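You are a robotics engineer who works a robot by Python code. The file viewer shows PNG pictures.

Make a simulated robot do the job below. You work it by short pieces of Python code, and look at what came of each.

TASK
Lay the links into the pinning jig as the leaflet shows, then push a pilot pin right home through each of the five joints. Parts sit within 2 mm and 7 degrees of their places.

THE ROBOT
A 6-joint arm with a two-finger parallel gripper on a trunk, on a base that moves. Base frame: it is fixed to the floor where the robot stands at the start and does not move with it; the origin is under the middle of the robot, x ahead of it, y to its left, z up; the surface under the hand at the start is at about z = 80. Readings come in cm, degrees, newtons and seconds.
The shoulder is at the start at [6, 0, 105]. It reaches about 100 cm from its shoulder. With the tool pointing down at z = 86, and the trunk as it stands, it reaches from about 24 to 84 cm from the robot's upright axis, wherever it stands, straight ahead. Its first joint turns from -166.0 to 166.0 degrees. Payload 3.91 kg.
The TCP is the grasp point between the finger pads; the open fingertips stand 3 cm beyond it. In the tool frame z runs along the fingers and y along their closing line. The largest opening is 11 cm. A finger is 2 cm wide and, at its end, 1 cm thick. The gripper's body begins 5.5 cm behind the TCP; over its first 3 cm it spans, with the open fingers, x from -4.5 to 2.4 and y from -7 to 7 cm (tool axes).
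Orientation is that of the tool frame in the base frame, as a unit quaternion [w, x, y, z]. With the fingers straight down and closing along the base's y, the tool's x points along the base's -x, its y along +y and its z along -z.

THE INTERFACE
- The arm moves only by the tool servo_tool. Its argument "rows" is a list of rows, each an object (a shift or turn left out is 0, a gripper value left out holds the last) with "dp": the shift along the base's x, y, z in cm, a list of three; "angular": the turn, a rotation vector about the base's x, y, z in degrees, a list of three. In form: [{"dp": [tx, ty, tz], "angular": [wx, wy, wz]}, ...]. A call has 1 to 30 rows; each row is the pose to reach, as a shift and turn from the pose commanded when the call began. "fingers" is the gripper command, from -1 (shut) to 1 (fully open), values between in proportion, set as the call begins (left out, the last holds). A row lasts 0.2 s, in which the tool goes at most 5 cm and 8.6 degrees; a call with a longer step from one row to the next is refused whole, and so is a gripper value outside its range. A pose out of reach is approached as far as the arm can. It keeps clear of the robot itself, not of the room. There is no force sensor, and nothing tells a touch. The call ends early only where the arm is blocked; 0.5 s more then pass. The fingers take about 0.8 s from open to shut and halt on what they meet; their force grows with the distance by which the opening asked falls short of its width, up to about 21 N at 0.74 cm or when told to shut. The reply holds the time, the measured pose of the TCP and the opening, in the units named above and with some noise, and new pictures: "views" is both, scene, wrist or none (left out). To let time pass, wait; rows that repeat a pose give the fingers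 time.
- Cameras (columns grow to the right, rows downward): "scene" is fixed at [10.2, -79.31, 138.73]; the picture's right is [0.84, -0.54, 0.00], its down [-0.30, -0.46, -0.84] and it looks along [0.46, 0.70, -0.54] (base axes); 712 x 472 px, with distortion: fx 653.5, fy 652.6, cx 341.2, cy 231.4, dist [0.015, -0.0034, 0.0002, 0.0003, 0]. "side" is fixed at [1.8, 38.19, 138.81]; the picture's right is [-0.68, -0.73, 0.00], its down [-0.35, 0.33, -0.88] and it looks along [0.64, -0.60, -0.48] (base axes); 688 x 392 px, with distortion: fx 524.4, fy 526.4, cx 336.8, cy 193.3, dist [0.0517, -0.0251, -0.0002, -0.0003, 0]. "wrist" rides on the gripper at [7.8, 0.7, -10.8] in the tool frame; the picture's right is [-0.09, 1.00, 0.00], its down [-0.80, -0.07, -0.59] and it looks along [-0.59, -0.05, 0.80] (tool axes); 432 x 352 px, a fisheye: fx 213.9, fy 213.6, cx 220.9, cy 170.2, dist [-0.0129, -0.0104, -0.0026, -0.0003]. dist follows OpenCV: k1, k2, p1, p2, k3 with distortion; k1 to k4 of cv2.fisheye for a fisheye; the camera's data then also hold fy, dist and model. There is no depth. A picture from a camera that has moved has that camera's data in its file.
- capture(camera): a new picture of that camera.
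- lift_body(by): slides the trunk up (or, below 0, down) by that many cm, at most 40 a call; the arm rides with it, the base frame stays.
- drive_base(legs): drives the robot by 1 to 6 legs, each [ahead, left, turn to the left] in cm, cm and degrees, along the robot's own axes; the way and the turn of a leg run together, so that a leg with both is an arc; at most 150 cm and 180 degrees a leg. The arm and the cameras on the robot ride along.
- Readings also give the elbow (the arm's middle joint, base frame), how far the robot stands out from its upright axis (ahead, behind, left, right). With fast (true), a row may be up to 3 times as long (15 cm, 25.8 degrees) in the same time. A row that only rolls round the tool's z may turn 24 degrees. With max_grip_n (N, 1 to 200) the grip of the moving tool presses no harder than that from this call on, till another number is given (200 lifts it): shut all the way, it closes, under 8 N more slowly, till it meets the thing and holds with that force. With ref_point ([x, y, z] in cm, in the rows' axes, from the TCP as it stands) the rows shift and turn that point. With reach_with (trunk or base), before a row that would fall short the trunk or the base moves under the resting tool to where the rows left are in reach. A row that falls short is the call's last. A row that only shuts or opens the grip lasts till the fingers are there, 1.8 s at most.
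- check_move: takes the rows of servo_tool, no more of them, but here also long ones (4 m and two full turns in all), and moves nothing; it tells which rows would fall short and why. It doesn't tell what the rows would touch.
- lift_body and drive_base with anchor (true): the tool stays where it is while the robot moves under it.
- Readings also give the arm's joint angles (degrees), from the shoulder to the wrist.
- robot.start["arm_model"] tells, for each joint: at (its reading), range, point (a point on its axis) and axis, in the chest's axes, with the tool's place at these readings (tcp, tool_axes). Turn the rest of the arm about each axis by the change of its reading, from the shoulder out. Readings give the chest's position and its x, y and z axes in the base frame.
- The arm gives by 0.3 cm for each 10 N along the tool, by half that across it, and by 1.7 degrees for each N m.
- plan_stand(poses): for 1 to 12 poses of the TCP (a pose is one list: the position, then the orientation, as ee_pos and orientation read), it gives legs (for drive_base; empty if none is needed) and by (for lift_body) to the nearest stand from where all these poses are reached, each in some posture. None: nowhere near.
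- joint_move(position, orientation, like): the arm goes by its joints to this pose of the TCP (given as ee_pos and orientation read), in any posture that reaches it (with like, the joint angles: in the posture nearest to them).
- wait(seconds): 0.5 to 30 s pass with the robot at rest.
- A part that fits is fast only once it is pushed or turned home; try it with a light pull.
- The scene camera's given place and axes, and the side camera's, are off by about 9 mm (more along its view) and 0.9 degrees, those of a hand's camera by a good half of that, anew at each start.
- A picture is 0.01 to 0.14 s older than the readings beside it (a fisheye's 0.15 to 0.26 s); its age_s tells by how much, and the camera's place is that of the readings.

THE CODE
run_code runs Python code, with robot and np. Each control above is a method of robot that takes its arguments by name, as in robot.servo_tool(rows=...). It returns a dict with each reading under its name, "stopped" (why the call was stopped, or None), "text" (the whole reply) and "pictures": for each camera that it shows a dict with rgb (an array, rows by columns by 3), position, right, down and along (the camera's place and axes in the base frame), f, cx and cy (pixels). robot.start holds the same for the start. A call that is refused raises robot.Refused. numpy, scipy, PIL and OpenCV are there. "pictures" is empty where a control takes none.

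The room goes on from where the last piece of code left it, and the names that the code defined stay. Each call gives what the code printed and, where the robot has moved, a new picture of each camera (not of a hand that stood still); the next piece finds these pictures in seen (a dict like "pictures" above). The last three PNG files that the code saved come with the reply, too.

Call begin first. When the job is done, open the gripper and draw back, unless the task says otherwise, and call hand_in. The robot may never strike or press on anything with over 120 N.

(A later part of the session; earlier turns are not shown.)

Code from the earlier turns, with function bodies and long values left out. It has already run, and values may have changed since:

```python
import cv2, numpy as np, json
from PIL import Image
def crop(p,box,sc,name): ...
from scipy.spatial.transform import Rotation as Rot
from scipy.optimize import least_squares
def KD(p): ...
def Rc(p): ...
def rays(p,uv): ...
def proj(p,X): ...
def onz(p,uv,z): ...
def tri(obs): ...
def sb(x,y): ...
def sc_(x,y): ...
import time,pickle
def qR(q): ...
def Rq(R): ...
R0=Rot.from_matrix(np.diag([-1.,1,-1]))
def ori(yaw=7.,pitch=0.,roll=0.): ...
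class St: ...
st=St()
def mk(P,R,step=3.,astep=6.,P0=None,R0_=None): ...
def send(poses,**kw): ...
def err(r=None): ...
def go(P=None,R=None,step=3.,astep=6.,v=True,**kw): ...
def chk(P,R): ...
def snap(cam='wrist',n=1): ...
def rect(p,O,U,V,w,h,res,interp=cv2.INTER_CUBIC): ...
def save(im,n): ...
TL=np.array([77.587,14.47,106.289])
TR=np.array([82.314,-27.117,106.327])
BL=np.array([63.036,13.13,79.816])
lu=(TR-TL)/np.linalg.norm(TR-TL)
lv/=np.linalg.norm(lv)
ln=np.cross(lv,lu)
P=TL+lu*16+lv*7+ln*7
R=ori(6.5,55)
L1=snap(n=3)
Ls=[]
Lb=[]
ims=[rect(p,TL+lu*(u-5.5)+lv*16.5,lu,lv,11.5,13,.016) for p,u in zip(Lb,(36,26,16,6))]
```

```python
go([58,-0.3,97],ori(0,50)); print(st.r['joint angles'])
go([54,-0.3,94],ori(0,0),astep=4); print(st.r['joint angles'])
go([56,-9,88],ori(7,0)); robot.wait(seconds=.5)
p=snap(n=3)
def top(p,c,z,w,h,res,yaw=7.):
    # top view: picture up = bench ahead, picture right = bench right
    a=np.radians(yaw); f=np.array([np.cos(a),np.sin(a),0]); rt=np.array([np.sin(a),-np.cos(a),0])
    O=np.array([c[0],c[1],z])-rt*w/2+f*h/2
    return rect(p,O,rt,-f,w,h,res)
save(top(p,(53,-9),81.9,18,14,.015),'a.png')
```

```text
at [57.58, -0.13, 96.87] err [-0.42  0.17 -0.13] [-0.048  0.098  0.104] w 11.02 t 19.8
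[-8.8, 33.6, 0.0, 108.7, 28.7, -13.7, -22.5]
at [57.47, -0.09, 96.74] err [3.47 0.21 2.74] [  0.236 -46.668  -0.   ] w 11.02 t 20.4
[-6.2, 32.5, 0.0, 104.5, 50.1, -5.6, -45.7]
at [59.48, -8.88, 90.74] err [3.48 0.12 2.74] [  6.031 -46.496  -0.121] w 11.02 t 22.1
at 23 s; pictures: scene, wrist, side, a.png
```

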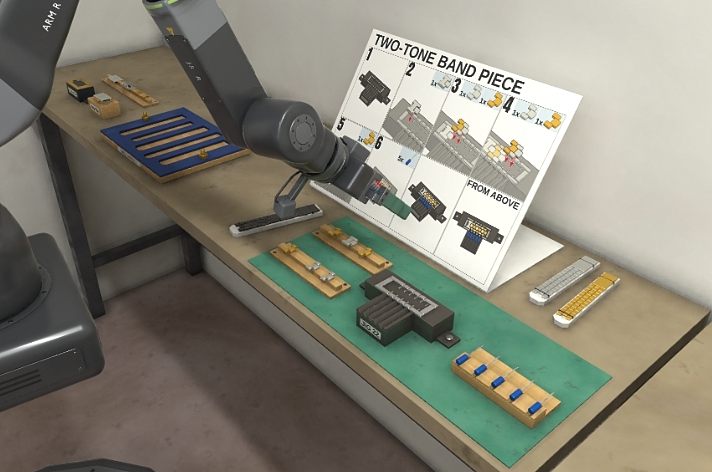

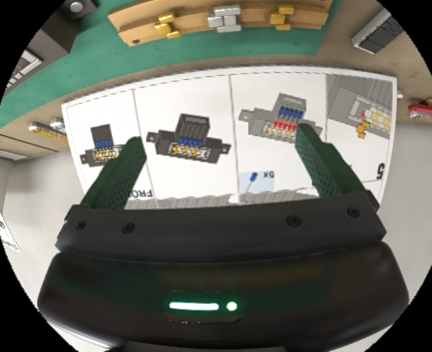

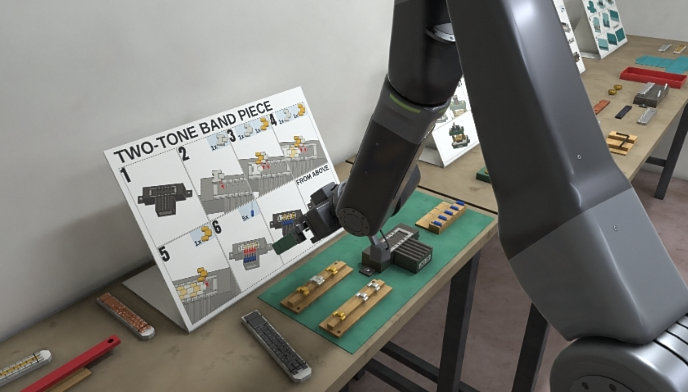

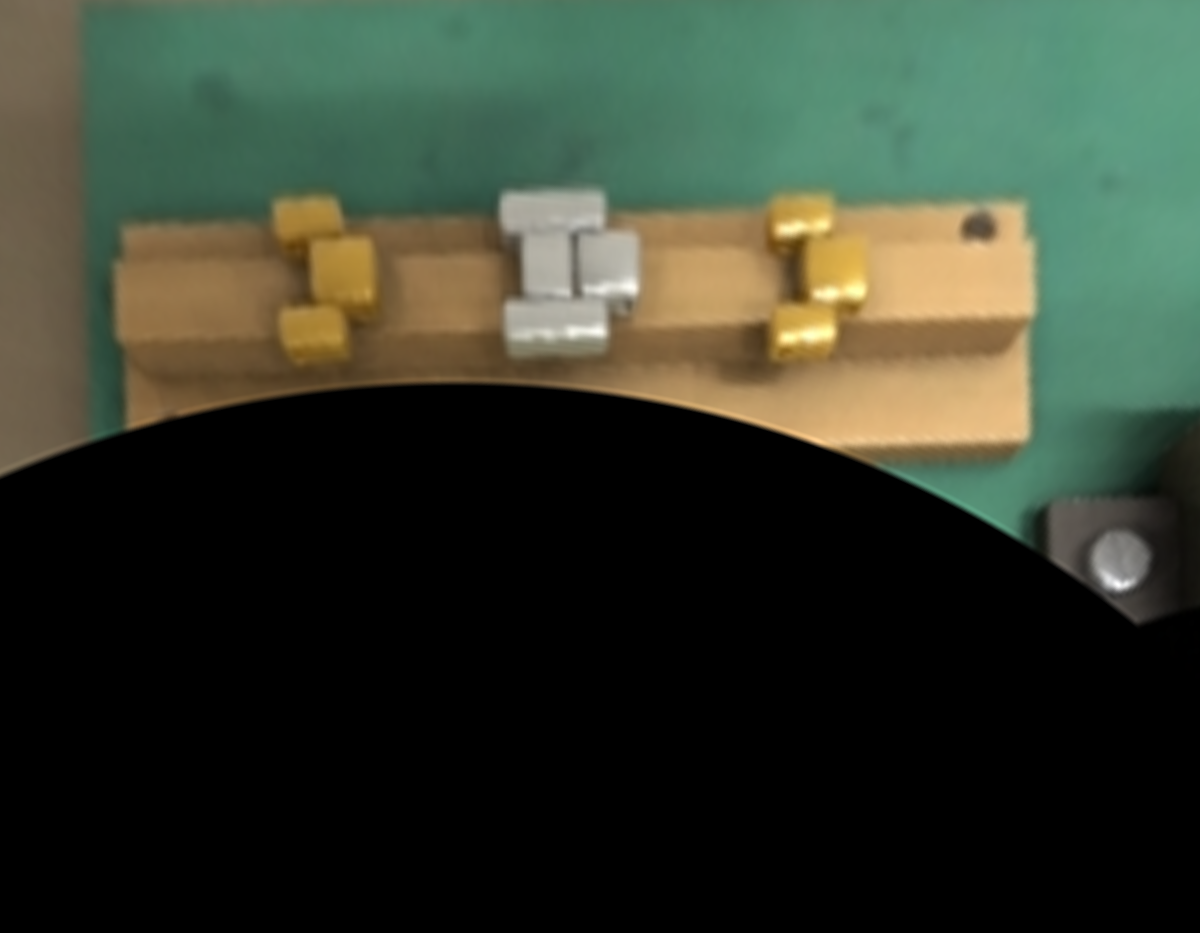

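```python
def sync():
    r=robot.wait(seconds=.5); st.r=r; st.P=np.array(r['ee_pos']); st.R=qR(r['orientation']); return r
def send(poses,tol=(0.8,2.5),**kw):
    for i in range(0,len(poses),30):
        ch=poses[i:i+30]
        rows=[{'dp':[float(x) for x in (P-st.P)],'angular':[float(x) for x in np.degrees((R*st.R.inv()).as_rotvec())]} for P,R in ch]
        r=robot.servo_tool(rows=rows,**kw); st.r=r
        st.P,st.R=ch[-1][0].copy(),ch[-1][1]
        e=err(r)
        if r['stopped'] or np.linalg.norm(e[0])>tol[0] or np.linalg.norm(e[1])>tol[1]:
            print('STOPPED/SHORT',e,r['text']); sync(); raise RuntimeError('stopped')
    return r
r=sync(); print(r['text'])
go(st.P+[-4,0,10])
r=robot.joint_move(position=[52,-9,100],orientation=Rq(ori(7,0)),like=[10,28,0,98,0,54,-17]); print(r['text'])
r=sync()
```

```text
clock: 23.1
ee_pos: [59.57, -8.82, 90.67]
orientation: [0.397, -0.055, 0.916, 0.027]
width: 11.02
joint angles: [7.1, 45.5, 0.0, 111.0, -25.7, -24.6, 14.1]
elbow: [32.82, -3.55, 138.89]
trunk travel left (down, up): [-46.5, 7.5]
robot x, y, heading: [0.22, -0.21, 0.2]
stands out: [63.0, 28.0, 28.0, 28.0]
chest position: [0.08, -0.02, 104.95]
chest axes: [[1.0, 0.0, -0.0012], [0.0, 1.0, 0.0003], [0.0012, -0.0003, 1.0]]
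at [55.46, -8.69, 100.91] err [-0.11  0.13  0.24] [-0.006  0.105  0.003] w 11.02 t 24.5
clock: 26.7
ee_pos: [52.01, -9.02, 99.86]
orientation: [0.002, -0.062, 0.998, 0.001]
width: 11.02
joint angles: [3.1, 32.0, 0.0, 90.4, 0.0, 57.3, -10.2]
elbow: [24.61, -0.87, 144.14]
trunk travel left (down, up): [-46.5, 7.5]
robot x, y, heading: [0.22, -0.21, 0.2]
stands out: [56.9, 28.0, 28.0, 28.0]
chest position: [0.08, 0.0, 104.95]
chest axes: [[1.0, 0.0, -0.0011], [0.0, 1.0, 0.0001], [0.0011, -0.0001, 1.0]]
at 27 s; pictures: scene, wrist, side
```

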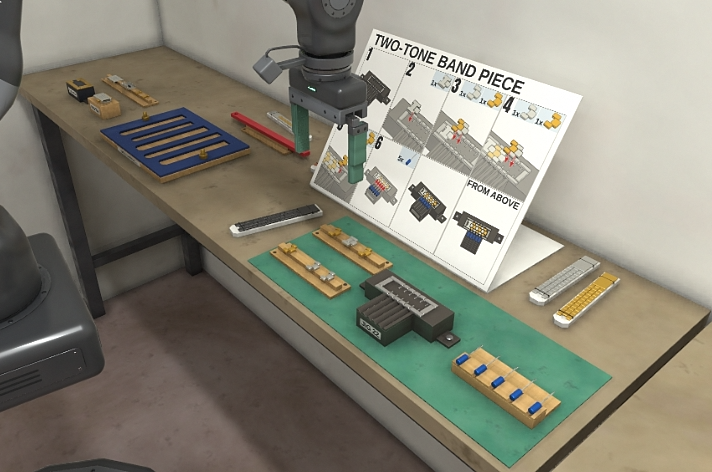

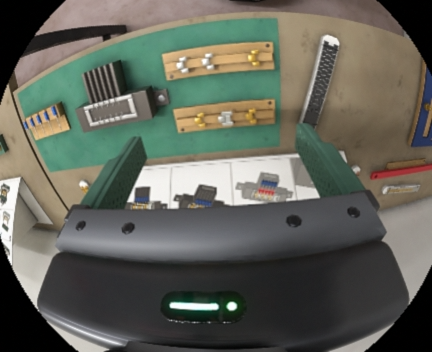

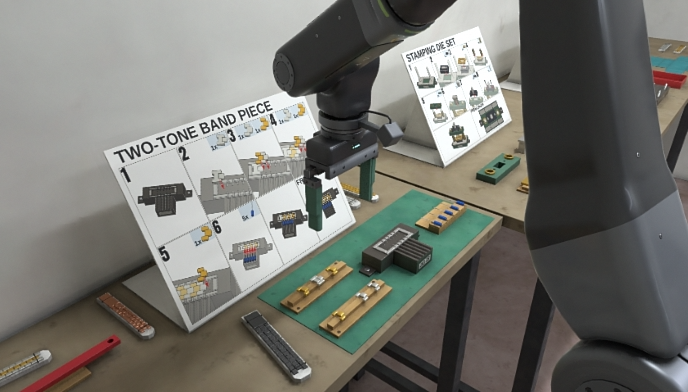

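```python
def look(n=2,t=0.8):
    st.r=robot.wait(seconds=t); return snap(n=n)
V=[]
def visit(P,yaw,pitch=0,roll=0):
    go(P,ori(yaw,pitch,roll),v=False); p=look(); p['yaw']=yaw; V.append(p); print(len(V)-1,st.r['ee_pos'],yaw,pitch,*err(),st.r['joint angles'][4:])
visit([55,-9,94],7)
visit([52,-9,87],7)
visit([59,-9,87],7)
visit([56,-17,88],7)
visit([57,-25,88],7)
visit([56,-25,88],52)
visit([55,-23,88],97)
visit([54,-15,88],97)
visit([57,-8,87],97)
visit([49,-9,87],97)
visit([53,-6,93],97)
visit([54,-9,88],52)
visit([54,-12,88],-38)
visit([57,-11,87],-83)
visit([49,-13,87],-83)
visit([53,-16,93],-83)
visit([55,-22,88],-83)
visit([55.3,-28,88],-83)
visit([56,-27,88],-38)
pickle.dump(V,open('V.pkl','wb'))
save(np.vstack([np.hstack([top(V[i],(55,-25.7),83.3,14,12,.025) for i in ii]) for ii in ((4,5,6),(16,17,18))]),'a.png')
save(np.vstack([np.hstack([top(V[i],(53,-10),81.9,16,14,.028) for i in ii]) for ii in ((1,2,8),(9,13,14))]),'b.png')
```

```text
0 [54.92, -9.18, 94.05] 7 0 [-0.08 -0.18  0.05] [-0.014  0.229 -0.005] [-0.2, 51.8, -9.9]
1 [52.01, -9.14, 86.86] 7 0 [ 0.01 -0.14 -0.14] [-0.014  0.229 -0.005] [-0.2, 39.5, -10.0]
2 [58.94, -9.0, 86.94] 7 0 [-0.06  0.   -0.06] [-0.014  0.229 -0.005] [-0.2, 47.0, -9.5]
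3 [55.98, -17.01, 88.23] 7 0 [-0.02 -0.01  0.23] [-0.014  0.229 -0.005] [-0.2, 47.4, -18.5]
4 [57.17, -24.93, 88.24] 7 0 [0.17 0.07 0.24] [-0.014  0.229 -0.005] [-0.2, 51.8, -26.3]
5 [56.13, -24.71, 88.13] 52 0 [0.13 0.29 0.13] [-0.1    0.206 -0.049] [-0.2, 50.8, -71.4]
6 [55.06, -22.88, 88.17] 97 0 [0.06 0.12 0.17] [-0.228 -0.257 -0.029] [-0.3, 48.1, -114.9]
7 [54.0, -14.72, 88.15] 97 0 [0.   0.28 0.15] [-0.238 -0.096 -0.029] [-0.4, 43.8, -106.3]
8 [57.12, -8.12, 86.82] 97 0 [ 0.12 -0.12 -0.18] [-0.238 -0.096 -0.029] [-0.4, 44.0, -98.2]
9 [49.12, -9.01, 87.11] 97 0 [ 0.12 -0.01  0.11] [-0.238 -0.096 -0.029] [-0.5, 35.9, -99.7]
10 [53.18, -5.89, 93.3] 97 0 [0.18 0.11 0.3 ] [-0.228 -0.257 -0.029] [-0.4, 48.0, -95.8]
11 [53.93, -8.85, 88.16] 52 0 [-0.07  0.15  0.16] [-0.407  0.312 -0.049] [-0.4, 43.1, -54.3]
12 [53.95, -11.94, 88.04] -38 0 [-0.05  0.06  0.04] [ 0.112  0.325 -0.066] [0.1, 43.9, 31.5]
13 [56.95, -10.9, 87.22] -83 0 [-0.05  0.1   0.22] [ 0.132  0.495 -0.029] [0.2, 45.9, 78.1]
14 [48.85, -12.6, 87.21] -83 0 [-0.15  0.4   0.21] [ 0.304  0.343 -0.191] [0.3, 38.0, 74.8]
15 [52.74, -15.74, 93.15] -83 0 [-0.26  0.26  0.15] [ 0.304  0.343 -0.191] [0.2, 50.4, 71.9]
16 [54.96, -21.68, 88.15] -83 0 [-0.04  0.32  0.15] [ 0.304  0.343 -0.191] [0.2, 48.6, 66.1]
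17 [55.35, -27.94, 88.2] -83 0 [0.05 0.06 0.2 ] [ 0.304  0.343 -0.191] [0.1, 52.1, 60.1]
18 [56.05, -26.83, 88.06] -38 0 [0.05 0.17 0.06] [0.258 0.396 0.079] [0.0, 52.2, 16.3]
at 72 s; pictures: scene, wrist, side, a.png, b.png
```

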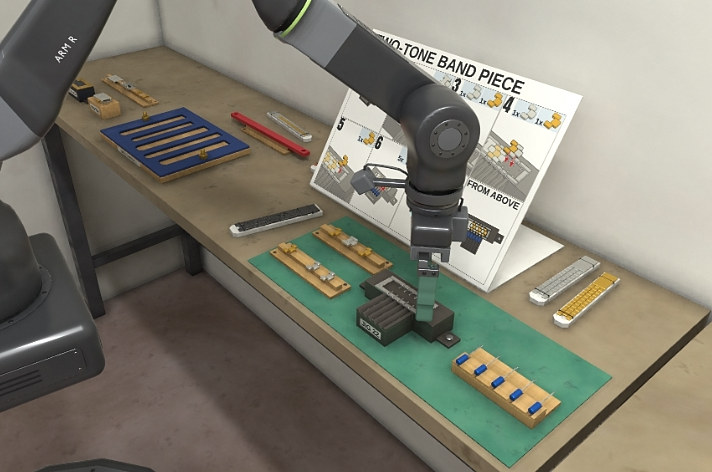

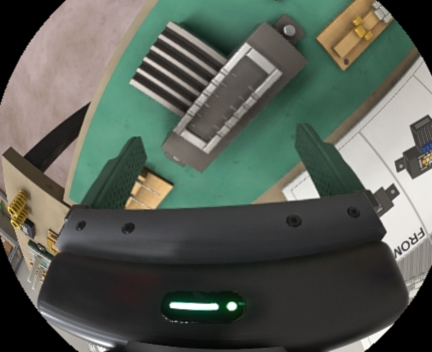

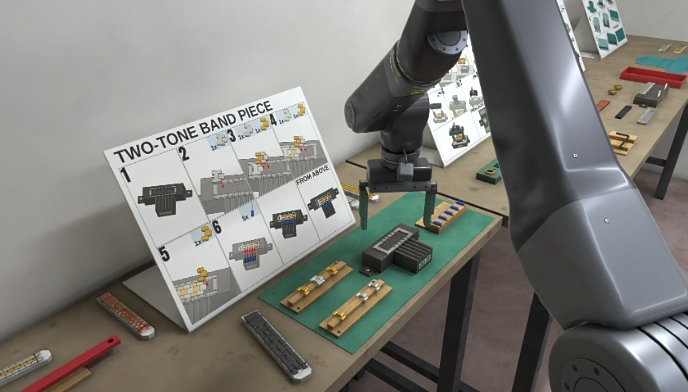

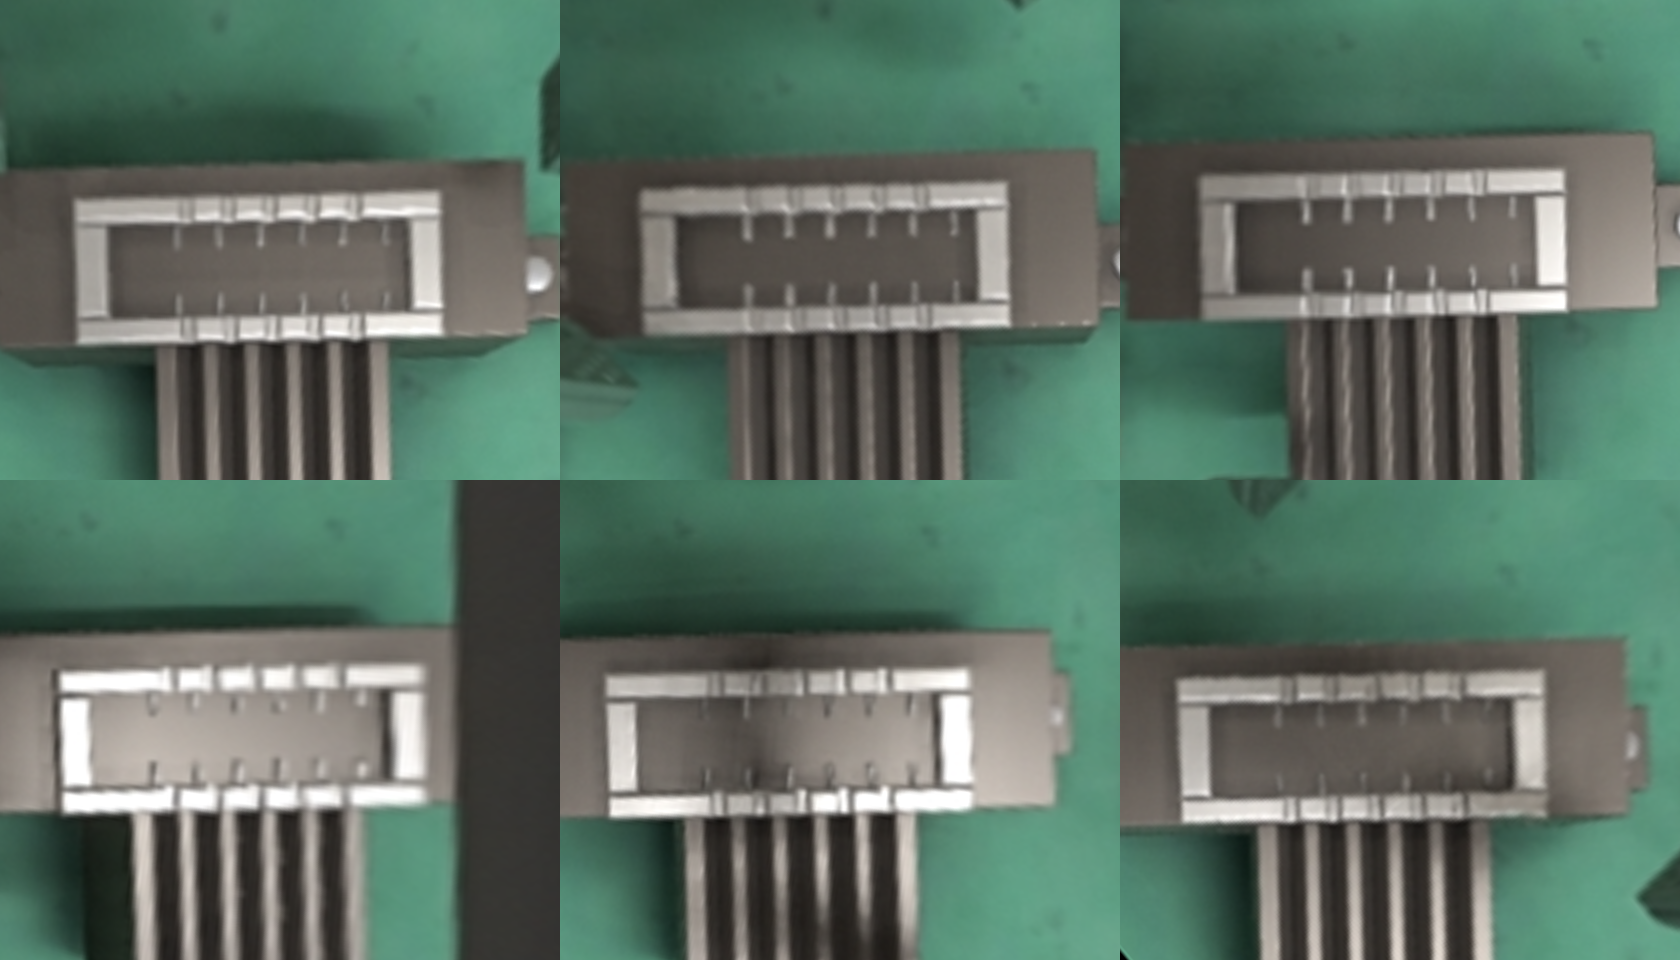

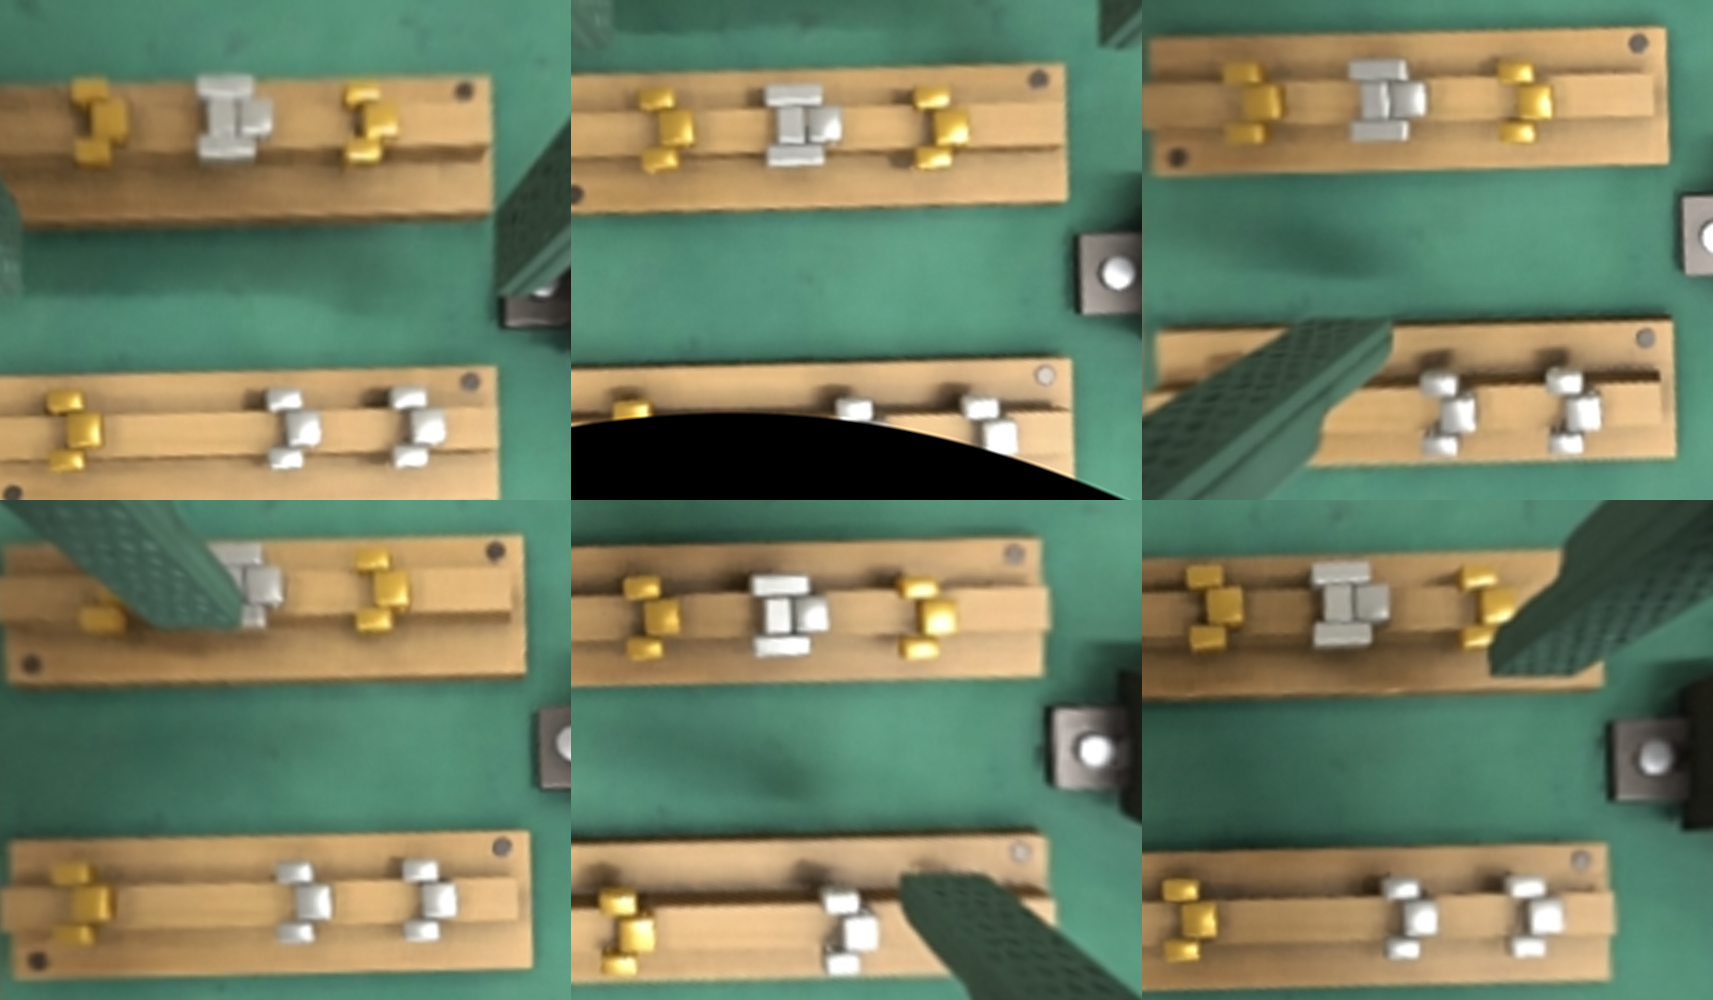

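```python
def top2w(c,z,w,h,res,px,yaw=7.):
    a=np.radians(yaw); f=np.array([np.cos(a),np.sin(a),0]); rt=np.array([np.sin(a),-np.cos(a),0])
    O=np.array([c[0],c[1],z])-rt*w/2+f*h/2
    return O+rt*px[0]*res-f*px[1]*res
obs=[]
def addb(name,i,px):
    X=top2w((53,-10),81.9,16,14,.028,(px[0]%571,px[1]%500)); obs.append((name,i,proj(V[i],X)[0]))
def adda(name,i,px):
    X=top2w((55,-25.7),83.3,14,12,.025,(px[0]%560,px[1]%480)); obs.append((name,i,proj(V[i],X)[0]))
for i,px in {1:(464,91),2:(1038,79),8:(1638,43),9:(495,551),13:(1014,554)}.items(): addb('A',i,px)
for i,px in {1:(470,382),2:(1045,375),8:(1645,338),9:(502,847),13:(1019,852),14:(1580,860)}.items(): addb('B',i,px)
for i,px in {2:(574,194),8:(1178,158),9:(31,664)}.items(): addb('C',i,px)
for i,px in {1:(12,492),9:(38,961)}.items(): addb('D',i,px)
for i,pp in {4:[(75,200),(441,191),(443,334),(78,344)],5:[(640,189),(1007,182),(1009,325),(643,334)],6:[(1200,176),(1565,170),(1568,311),(1202,319)],16:[(59,671),(425,663),(428,803),(62,812)],17:[(605,675),(971,668),(973,809),(609,818)],18:[(1178,679),(1544,671),(1548,816),(1183,823)]}.items():
    for k,px in enumerate(pp): adda('F%d'%k,i,px)
# nominal camera in tool
RCT=Rot.concatenate([qR(p['q']).inv()*Rot.from_matrix(Rc(p)) for p in V]).mean()
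tCT=np.mean([qR(p['q']).inv().apply(p['position']-p['ee']) for p in V],0); print(RCT.as_matrix().T,tCT)
def tool(p):
    R=Rot.from_matrix(Rc(p))*RCT.inv(); return p['position']-R.apply(tCT),R
def cal(p,x=None):
    x=HE if x is None else x
    q=dict(p); M=Rc(p); q['position']=p['position']+M@RCT.inv().apply(x[:3]); M=M@Rot.from_rotvec(np.radians(x[3:6])).as_matrix()
    q['right'],q['down'],q['along']=M.T; return q
def BA(obs,V,x0=np.zeros(6),loss='soft_l1'):
    names=sorted({o[0] for o in obs}); Vc=[cal(p,x0) for p in V]
    X0=np.array([tri([(Vc[i],uv) for n,i,uv in obs if n==m])[0] for m in names])
    by={}
    for n,i,uv in obs: by.setdefault(i,[]).append((names.index(n),uv))
    by={i:(np.array([a for a,b in l]),np.array([b for a,b in l])) for i,l in by.items()}
    def f(x):
        X=x[6:].reshape(-1,3)
        return np.concatenate([(proj(cal(V[i],x[:6]),X[a])-b).ravel() for i,(a,b) in by.items()])
    r=least_squares(f,np.r_[x0,X0.ravel()],loss=loss,f_scale=.5)
    sd=np.sqrt(np.diag(np.linalg.inv(r.jac.T@r.jac)))*r.fun.std()
    print('HE',r.x[:6],'sd',sd[:6],'rms',r.fun.std())
    k=0
    for i,(a,b) in by.items():
        e=r.fun[k:k+2*len(a)].reshape(-1,2);k+=2*len(a); print(i,len(a),e.mean(0),e.std(0),end=' | ')
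    print()
    return r.x[:6],dict(zip(names,r.x[6:].reshape(-1,3)))
HE,PT=BA(obs,V); print(PT)
```

```text
[[-0.087  0.996  0.001]
 [-0.801 -0.07  -0.595]
 [-0.592 -0.053  0.804]] [  7.782   0.726 -10.913]
HE [-0.565  0.281 -3.025 -0.406 -0.518  0.456] sd [0.098 0.121 5.195 0.328 0.393 0.293] rms 0.5600540394544437
1 3 [-0.292  0.109] [0.275 0.28 ] | 2 3 [-0.724  0.248] [0.214 0.174] | 8 3 [-0.01   0.078] [0.212 0.3  ] | 9 4 [0.55  0.324] [0.546 0.312] | 13 2 [ 0.126 -2.214] [0.224 0.094] | 14 1 [ 0.171 -0.213] [0. 0.] | 4 4 [ 0.352 -0.149] [0.208 0.207] | 5 4 [0.204 0.346] [0.254 0.244] | 6 4 [-0.362 -0.578] [0.315 0.222] | 16 4 [-0.492  0.157] [0.291 0.117] | 17 4 [0.405 0.385] [0.164 0.174] | 18 4 [-0.094 -0.46 ] [0.281 0.223] | 
{'A': array([ 59.231, -14.5  ,  84.411]), 'B': array([ 50.747, -15.63 ,  84.389]), 'C': array([54.446, -1.455, 84.361]), 'D': array([46.073, -2.812, 84.611]), 'F0': array([ 55.755, -20.429,  87.165]), 'F1': array([ 56.881, -29.049,  87.212]), 'F2': array([ 53.532, -29.491,  87.204]), 'F3': array([ 52.376, -20.893,  87.129])}
at 72 s; pictures: none, as the robot has not moved
```

```python
for p in V[:19:2]+[L1]+Lb: print(qR(p['q']).inv().apply(p['position']-p['ee']), np.degrees(((qR(p['q']).inv()*Rot.from_matrix(Rc(p)))*RCT.inv()).as_rotvec()))
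go([55,-25,92],ori(7))
visit([57,-25,91],7,22)
visit([52,-25,90],7,-25)
visit([54,-24,91],7,0,22)
visit([54,-24,91],7,0,-22)
visit([53,-12,91],7,0,-22)
visit([53,-12,91],7,0,22)
visit([57,-12,90],7,20)
visit([50,-12,89],7,-25)
visit([54,-14,91],7,0)
pickle.dump(V,open('V.pkl','wb'))
```

```text
[  7.701   0.811 -10.689] [ 0.116 -0.019 -0.054]
[  7.822   0.826 -11.109] [ 0.086  0.042 -0.012]
[  7.893   0.734 -10.928] [0.112 0.045 0.012]
[  7.727   0.694 -10.958] [-0.096 -0.034 -0.07 ]
[  7.641   0.583 -10.928] [ 0.118  0.086 -0.027]
[  7.677   0.849 -10.859] [-0.073  0.107 -0.048]
[  7.858   0.656 -10.947] [0.04  0.015 0.01 ]
[  7.86    0.702 -10.887] [-0.015 -0.073 -0.064]
[  7.869   0.713 -10.927] [-0.034 -0.023 -0.078]
[  7.754   0.652 -10.987] [0.043 0.025 0.173]
[  7.788   0.668 -10.786] [-0.073 -0.049 -0.095]
[  7.781   0.693 -10.86 ] [-0.009  0.086  0.076]
[  7.652   0.76  -10.911] [-0.129 -0.094  0.073]
[  7.711   0.764 -10.847] [ 0.084 -0.033  0.049]
[  7.644   0.697 -10.79 ] [-0.089  0.135  0.081]
at [54.93, -25.12, 92.19] err [-0.07 -0.12  0.19] [-0.021  0.343 -0.005] w 11.02 t 74.3
19 [56.99, -24.93, 91.15] 7 22 [-0.01  0.07  0.15] [0.006 0.528 0.014] [20.1, 33.4, -46.0]
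20 [52.06, -24.83, 90.21] 7 -25 [0.06 0.17 0.21] [-0.211  0.331  0.087] [-10.6, 76.4, -19.7]
21 [53.9, -24.09, 91.2] 7 0 [-0.1  -0.09  0.2 ] [-0.175  0.118  0.151] [18.9, 71.6, -42.0]
22 [53.95, -24.02, 91.11] 7 0 [-0.05 -0.02  0.11] [-0.44   0.364 -0.183] [-35.8, 37.8, 8.6]
23 [52.98, -11.78, 91.41] 7 0 [-0.02  0.22  0.41] [-0.208  0.266 -0.159] [-35.7, 40.5, 23.0]
24 [52.9, -12.02, 91.32] 7 0 [-0.1  -0.02  0.32] [-0.177  0.14   0.038] [22.7, 62.7, -34.9]
25 [56.99, -11.94, 90.24] 7 20 [-0.01  0.06  0.24] [ 0.071  0.268 -0.228] [12.0, 24.6, -25.0]
26 [49.96, -11.86, 89.2] 7 -25 [-0.04  0.14  0.2 ] [-0.215 -0.005 -0.02 ] [-5.4, 70.8, -8.8]
27 [53.81, -13.87, 91.14] 7 0 [-0.19  0.13  0.14] [-0.264  0.558 -0.119] [-0.4, 48.1, -15.1]
at 96 s; pictures: scene, wrist, side
```

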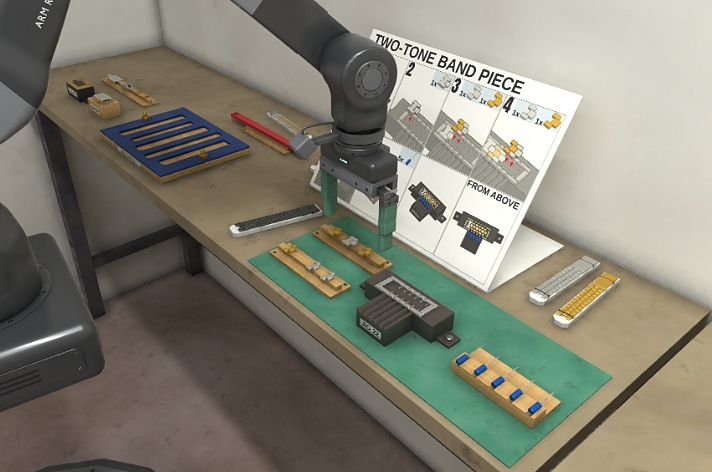

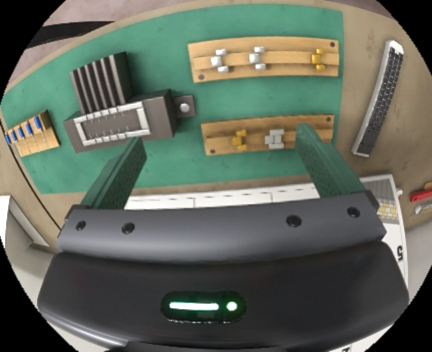

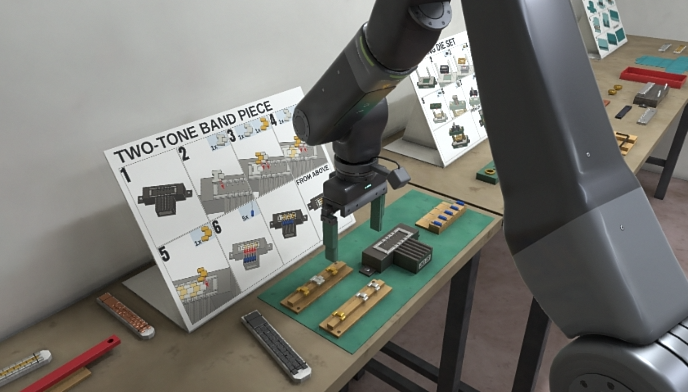

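```python
for i,p in enumerate(V):
    t,R=tool(p); print(i,p['yaw'],'cam-cmd',t-p['cmdP'],'ee-cmd',p['ee']-p['cmdP'],'rot',np.degrees((R*p['cmdR'].inv()).as_rotvec()))
for k in range(4):
    r=robot.wait(seconds=.5); p=snap(); print(r['ee_pos'],tool(p)[0])
for k in range(4):
    r=go(v=False,views='wrist'); p=r['pictures']['wrist']; print(r['ee_pos'],tool(p)[0],tool(snap())[0])
```

```text
0 7 cam-cmd [-0.005 -0.099 -0.17 ] ee-cmd [-0.08 -0.18  0.05] rot [-0.126  0.196  0.049]
1 7 cam-cmd [ 0.136 -0.027 -0.296] ee-cmd [ 0.01 -0.14 -0.14] rot [-0.021  0.249 -0.082]
2 7 cam-cmd [-0.117  0.079  0.132] ee-cmd [-0.06  0.   -0.06] rot [-0.104  0.26   0.007]
3 7 cam-cmd [-0.062  0.127  0.216] ee-cmd [-0.02 -0.01  0.23] rot [ 0.054  0.236 -0.009]
4 7 cam-cmd [0.054 0.041 0.252] ee-cmd [0.17 0.07 0.24] rot [-0.131  0.26  -0.017]
5 52 cam-cmd [0.035 0.153 0.227] ee-cmd [0.13 0.29 0.13] rot [-0.086  0.342 -0.068]
6 97 cam-cmd [0.057 0.184 0.219] ee-cmd [0.06 0.12 0.17] rot [-0.206 -0.158  0.041]
7 97 cam-cmd [0.046 0.288 0.062] ee-cmd [0.   0.28 0.15] rot [-0.186 -0.134  0.014]
8 97 cam-cmd [ 0.265  0.024 -0.175] ee-cmd [ 0.12 -0.12 -0.18] rot [-0.309 -0.223 -0.002]
9 97 cam-cmd [0.094 0.077 0.141] ee-cmd [ 0.12 -0.01  0.11] rot [-0.188 -0.21  -0.089]
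10 97 cam-cmd [0.027 0.177 0.23 ] ee-cmd [0.18 0.11 0.3 ] rot [-0.343 -0.198  0.018]
11 52 cam-cmd [-0.133  0.102  0.097] ee-cmd [-0.07  0.15  0.16] rot [-0.208  0.318 -0.044]
12 -38 cam-cmd [-0.16   0.046  0.073] ee-cmd [-0.05  0.06  0.04] rot [ 0.09   0.361 -0.076]
13 -83 cam-cmd [-0.029  0.014  0.293] ee-cmd [-0.05  0.1   0.22] rot [ 0.094  0.406 -0.215]
14 -83 cam-cmd [-0.17   0.461  0.195] ee-cmd [-0.15  0.4   0.21] rot [ 0.233  0.319 -0.127]
15 -83 cam-cmd [-0.314  0.244  0.206] ee-cmd [-0.26  0.26  0.15] rot [ 0.299  0.314 -0.087]
16 -83 cam-cmd [-0.046  0.401  0.168] ee-cmd [-0.04  0.32  0.15] rot [ 0.285  0.306 -0.113]
17 -83 cam-cmd [-0.052  0.101  0.191] ee-cmd [0.05 0.06 0.2 ] rot [ 0.336  0.309 -0.154]
18 -38 cam-cmd [0.003 0.073 0.132] ee-cmd [0.05 0.17 0.06] rot [ 0.238  0.442 -0.094]
19 7 cam-cmd [ 0.148 -0.029  0.186] ee-cmd [-0.01  0.07  0.15] rot [0.042 0.467 0.097]
20 7 cam-cmd [-0.074  0.171  0.132] ee-cmd [0.06 0.17 0.21] rot [-0.225  0.237 -0.104]
21 7 cam-cmd [-0.169  0.116  0.139] ee-cmd [-0.1  -0.09  0.2 ] rot [-0.065  0.207  0.002]
22 7 cam-cmd [-0.093  0.083  0.157] ee-cmd [-0.05 -0.02  0.11] rot [-0.343  0.138 -0.212]
23 7 cam-cmd [0.052 0.153 0.533] ee-cmd [-0.02  0.22  0.41] rot [-0.321  0.155 -0.243]
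24 7 cam-cmd [0.039 0.061 0.263] ee-cmd [-0.1  -0.02  0.32] rot [-0.132  0.137  0.058]
25 7 cam-cmd [-0.203  0.176  0.241] ee-cmd [-0.01  0.06  0.24] rot [ 0.154  0.351 -0.207]
26 7 cam-cmd [-0.01   0.008  0.22 ] ee-cmd [-0.04  0.14  0.2 ] rot [-0.103  0.047 -0.119]
27 7 cam-cmd [-0.198  0.142  0.206] ee-cmd [-0.19  0.13  0.14] rot [-0.236  0.372 -0.082]
[53.8, -13.87, 91.14] [ 53.801 -13.858  91.205]
[53.8, -13.87, 91.14] [ 53.801 -13.858  91.205]
[53.8, -13.87, 91.14] [ 53.801 -13.858  91.205]
[53.8, -13.87, 91.14] [ 53.801 -13.858  91.205]
[53.8, -13.87, 91.14] [ 53.801 -13.858  91.205] [ 53.801 -13.858  91.205]
[53.8, -13.87, 91.14] [ 53.801 -13.858  91.205] [ 53.801 -13.858  91.205]
[53.8, -13.87, 91.14] [ 53.801 -13.858  91.205] [ 53.801 -13.858  91.205]
[53.8, -13.87, 91.14] [ 53.801 -13.858  91.205] [ 53.801 -13.858  91.205]
at 100 s; pictures: scene, wrist, side
```

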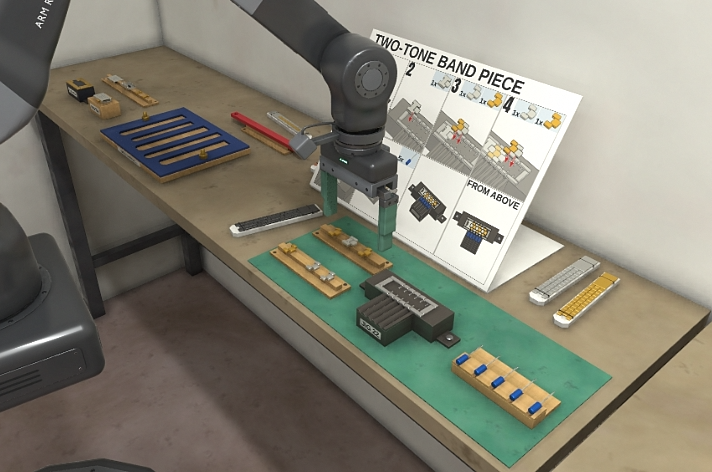

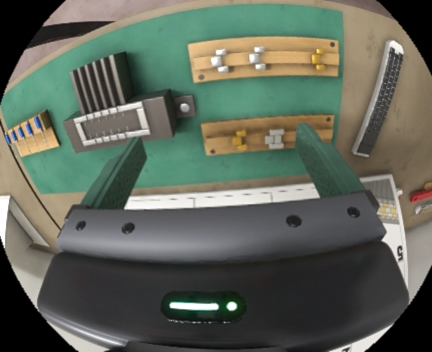

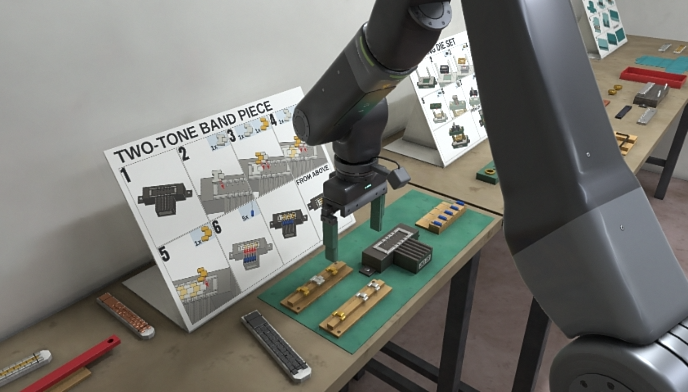

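```python
def BAz(obs,V,x0):
    names=sorted({o[0] for o in obs}); Vc=[cal(p,x0) for p in V]
    X0=np.array([tri([(Vc[i],uv) for n,i,uv in obs if n==m])[0] for m in names])
    def f(x):
        X=x[6:].reshape(-1,3); Vc=[cal(p,x[:6]) for p in V]
        return np.concatenate([(proj(Vc[i],X[names.index(n)])[0]-uv) for n,i,uv in obs]+[[x[2]*10]])
    r=least_squares(f,np.r_[x0,X0.ravel()],loss='soft_l1',f_scale=.5)
    return r.x[:6],dict(zip(names,r.x[6:].reshape(-1,3)))
HE,PT=BAz(obs,V,np.zeros(6)); print(HE,PT)
def gray(im): return cv2.cvtColor(im.astype(np.float32),cv2.COLOR_RGB2GRAY)
ims=[]
for i in (0,27,19,20,21,22):
    t=top(cal(V[i]),(55,-22),80.3,52,26,.06,8.); ims.append(t)
save(np.vstack([np.hstack(ims[:2]),np.hstack(ims[2:4]),np.hstack(ims[4:])]),'a.png')
t=top(cal(V[4]),(57,-24),80.3,30,20,.03,8.); g=np.log(gray(t)+5); h=cv2.GaussianBlur(g,(0,0),2)-cv2.GaussianBlur(g,(0,0),14)
save(128+h*1500,'b.png')
```

```text
[-0.581  0.285 -0.    -0.404 -0.518  0.511] {'A': array([ 59.224, -14.501,  81.386]), 'B': array([ 50.74 , -15.627,  81.368]), 'C': array([54.454, -1.443, 81.323]), 'D': array([46.079, -2.795, 81.577]), 'F0': array([ 55.751, -20.425,  84.15 ]), 'F1': array([ 56.869, -29.043,  84.194]), 'F2': array([ 53.523, -29.48 ,  84.185]), 'F3': array([ 52.375, -20.886,  84.115])}
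at 100 s; pictures: a.png, b.png
```

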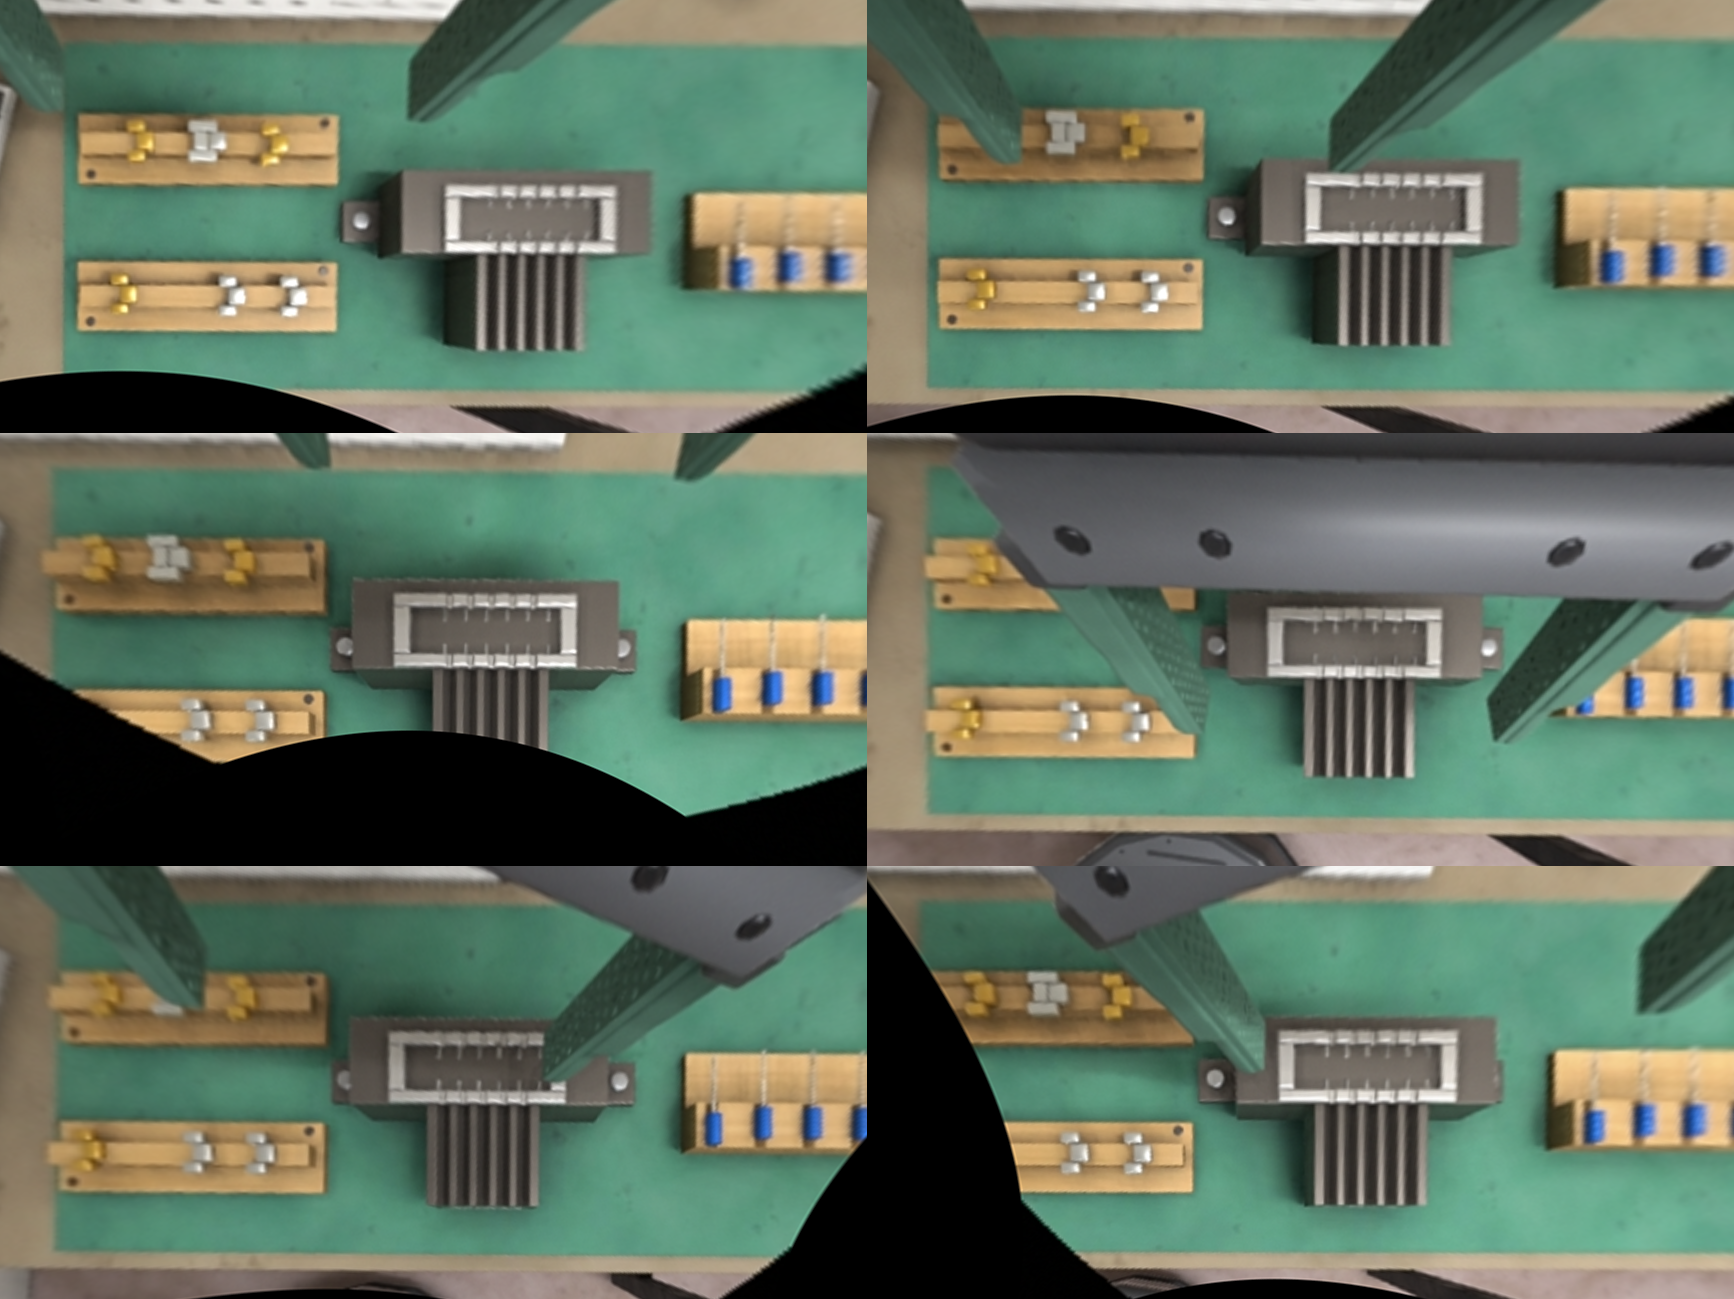

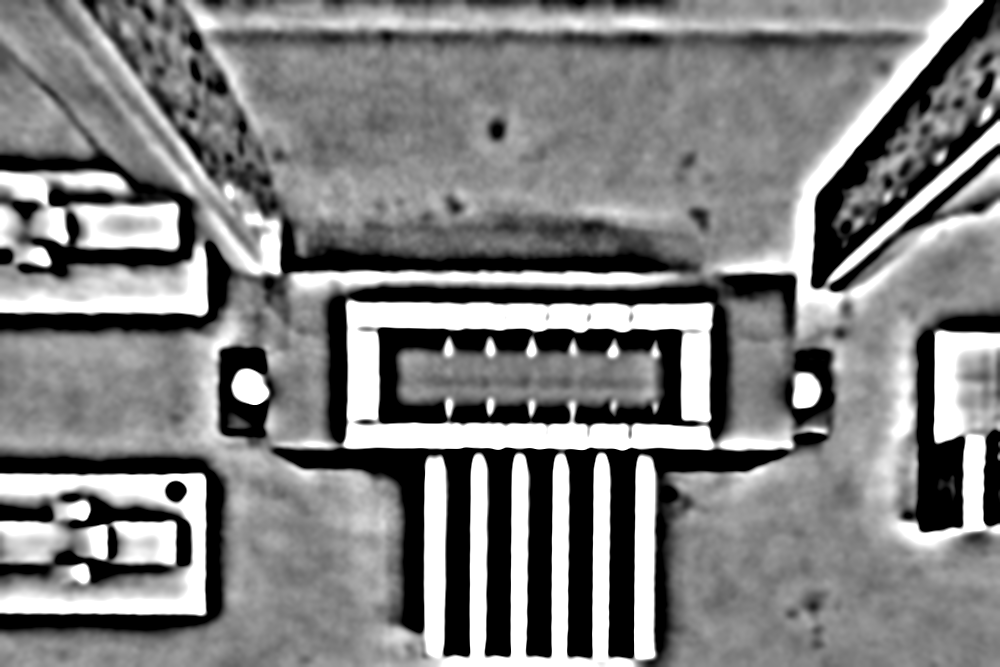

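```python
def addc(name,i,px):
    X=top2w((55,-22),80.3,52,26,.06,(px[0]%867,px[1]%433),8.); obs.append((name,i,proj(cal(V[i],HE0),X)[0]))
HE0=HE.copy()
dat={0:dict(F0=(446,184),F1=(617,184),F2=(617,253),F3=(446,253),A=(324,123),B=(323,270),C=(91,174),D=(90,321)),
27:dict(F0=(1306,173),F1=(1483,173),F2=(1483,244),F3=(1306,244),A=(1189,117),B=(1188,268),C=(952,170),D=(951,319)),
19:dict(F0=(393,593),F1=(577,593),F2=(577,668),F3=(393,668),A=(309,548),B=(308,699),C=(69,599)),
20:dict(F0=(1267,607),F1=(1443,607),F2=(1443,677),F3=(1267,677),D=(946,747)),
21:dict(F0=(389,1032),F2=(565,1104),F3=(389,1104),A=(310,981),B=(309,1131),C=(73,1031),D=(72,1182)),
22:dict(F0=(1280,1032),F1=(1458,1032),F2=(1458,1104),F3=(1280,1104),B=(1178,1131))}
for i,d in dat.items():
    for n,px in d.items(): addc(n,i,px)
HE,PT=BA(obs,V,HE); print(PT)
JO=np.mean([PT['F%d'%k] for k in range(4)],0); JO[2]=0; JY=7.8
RB=Rot.from_euler('z',JY,degrees=True)
def b2w(X): return RB.apply(X)+JO
def w2b(X): return RB.inv().apply(np.array(X)-JO)
print(JO,{k:w2b(v) for k,v in PT.items()})
def btop(p,u0,u1,v0,v1,z,res,grid=0,gain=1.):
    im=rect(p,b2w([u1,v1,z]),RB.apply([0,-1,0]),RB.apply([-1,0,0]),v1-v0,u1-u0,res)
    im=np.clip(im*gain,0,255).astype(np.uint8)
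    if grid:
        for u in np.arange(np.ceil(u0/grid),u1/grid)*grid:
            y=int((u1-u)/res); cv2.line(im,(0,y),(8,y),(255,0,0),1); cv2.putText(im,'%g'%round(u,2),(10,y+4),0,.4,(255,0,0),1)
            for v in np.arange(np.ceil(v0/grid),v1/grid)*grid:
                x=int((v1-v)/res); im[max(y-1,0):y+1,max(x-1,0):x+1]=(255,0,0)
        for v in np.arange(np.ceil(v0/grid),v1/grid)*grid:
            x=int((v1-v)/res); cv2.line(im,(x,0),(x,8),(255,0,0),1); cv2.putText(im,'%g'%round(v,2),(x-8,20),0,.4,(255,0,0),1)
    return im
save(btop(cal(V[27]),-10,12,-26,26,PT['A'][2],.03,2),'a.png')
save(btop(cal(V[20]),-8,4,-9,9,PT['F0'][2]-.3,.015,1),'b.png')
```

```text
HE [-0.619  0.27   0.469 -0.33  -0.361  0.117] sd [0.057 0.044 0.058 0.175 0.133 0.094] rms 0.5959468095665964
1 3 [-0.529  0.14 ] [0.281 0.533] | 2 3 [-0.794  0.188] [0.218 0.151] | 8 3 [0.151 0.333] [0.142 0.165] | 9 4 [0.255 0.028] [0.312 0.375] | 13 2 [ 0.218 -2.38 ] [0.185 0.012] | 14 1 [0.684 0.072] [0. 0.] | 4 4 [ 0.439 -0.36 ] [0.306 0.263] | 5 4 [-0.016  0.342] [0.122 0.383] | 6 4 [-0.278 -0.661] [0.562 0.321] | 16 4 [-0.848  0.138] [0.477 0.106] | 17 4 [0.549 0.214] [0.374 0.258] | 18 4 [-0.078 -0.48 ] [0.126 0.395] | 0 8 [-0.15   0.462] [0.43  0.334] | 27 8 [ 0.444 -0.03 ] [0.421 0.373] | 19 7 [ 0.452 -0.138] [0.328 0.463] | 20 5 [ 0.061 -0.763] [0.479 0.322] | 21 7 [-0.529  0.1  ] [0.251 0.457] | 22 5 [-0.161  0.662] [0.212 0.488] | 
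{'A': array([ 59.249, -14.449,  80.986]), 'B': array([ 50.807, -15.619,  80.957]), 'C': array([54.395, -1.601, 81.015]), 'D': array([46.024, -2.852, 81.117]), 'F0': array([ 55.725, -20.422,  83.704]), 'F1': array([ 56.923, -29.014,  83.762]), 'F2': array([ 53.547, -29.503,  83.712]), 'F3': array([ 52.324, -20.908,  83.636])}
[ 54.63  -24.962   0.   ] {'A': array([ 6.003,  9.789, 80.986]), 'B': array([-2.519,  9.775, 80.957]), 'C': array([ 2.938, 23.176, 81.015]), 'D': array([-5.525, 23.073, 81.117]), 'F0': array([ 1.701,  4.349, 83.704]), 'F1': array([ 1.722, -4.326, 83.762]), 'F2': array([-1.689, -4.352, 83.712]), 'F3': array([-1.734,  4.329, 83.636])}
at 100 s; pictures: a.png, b.png
```

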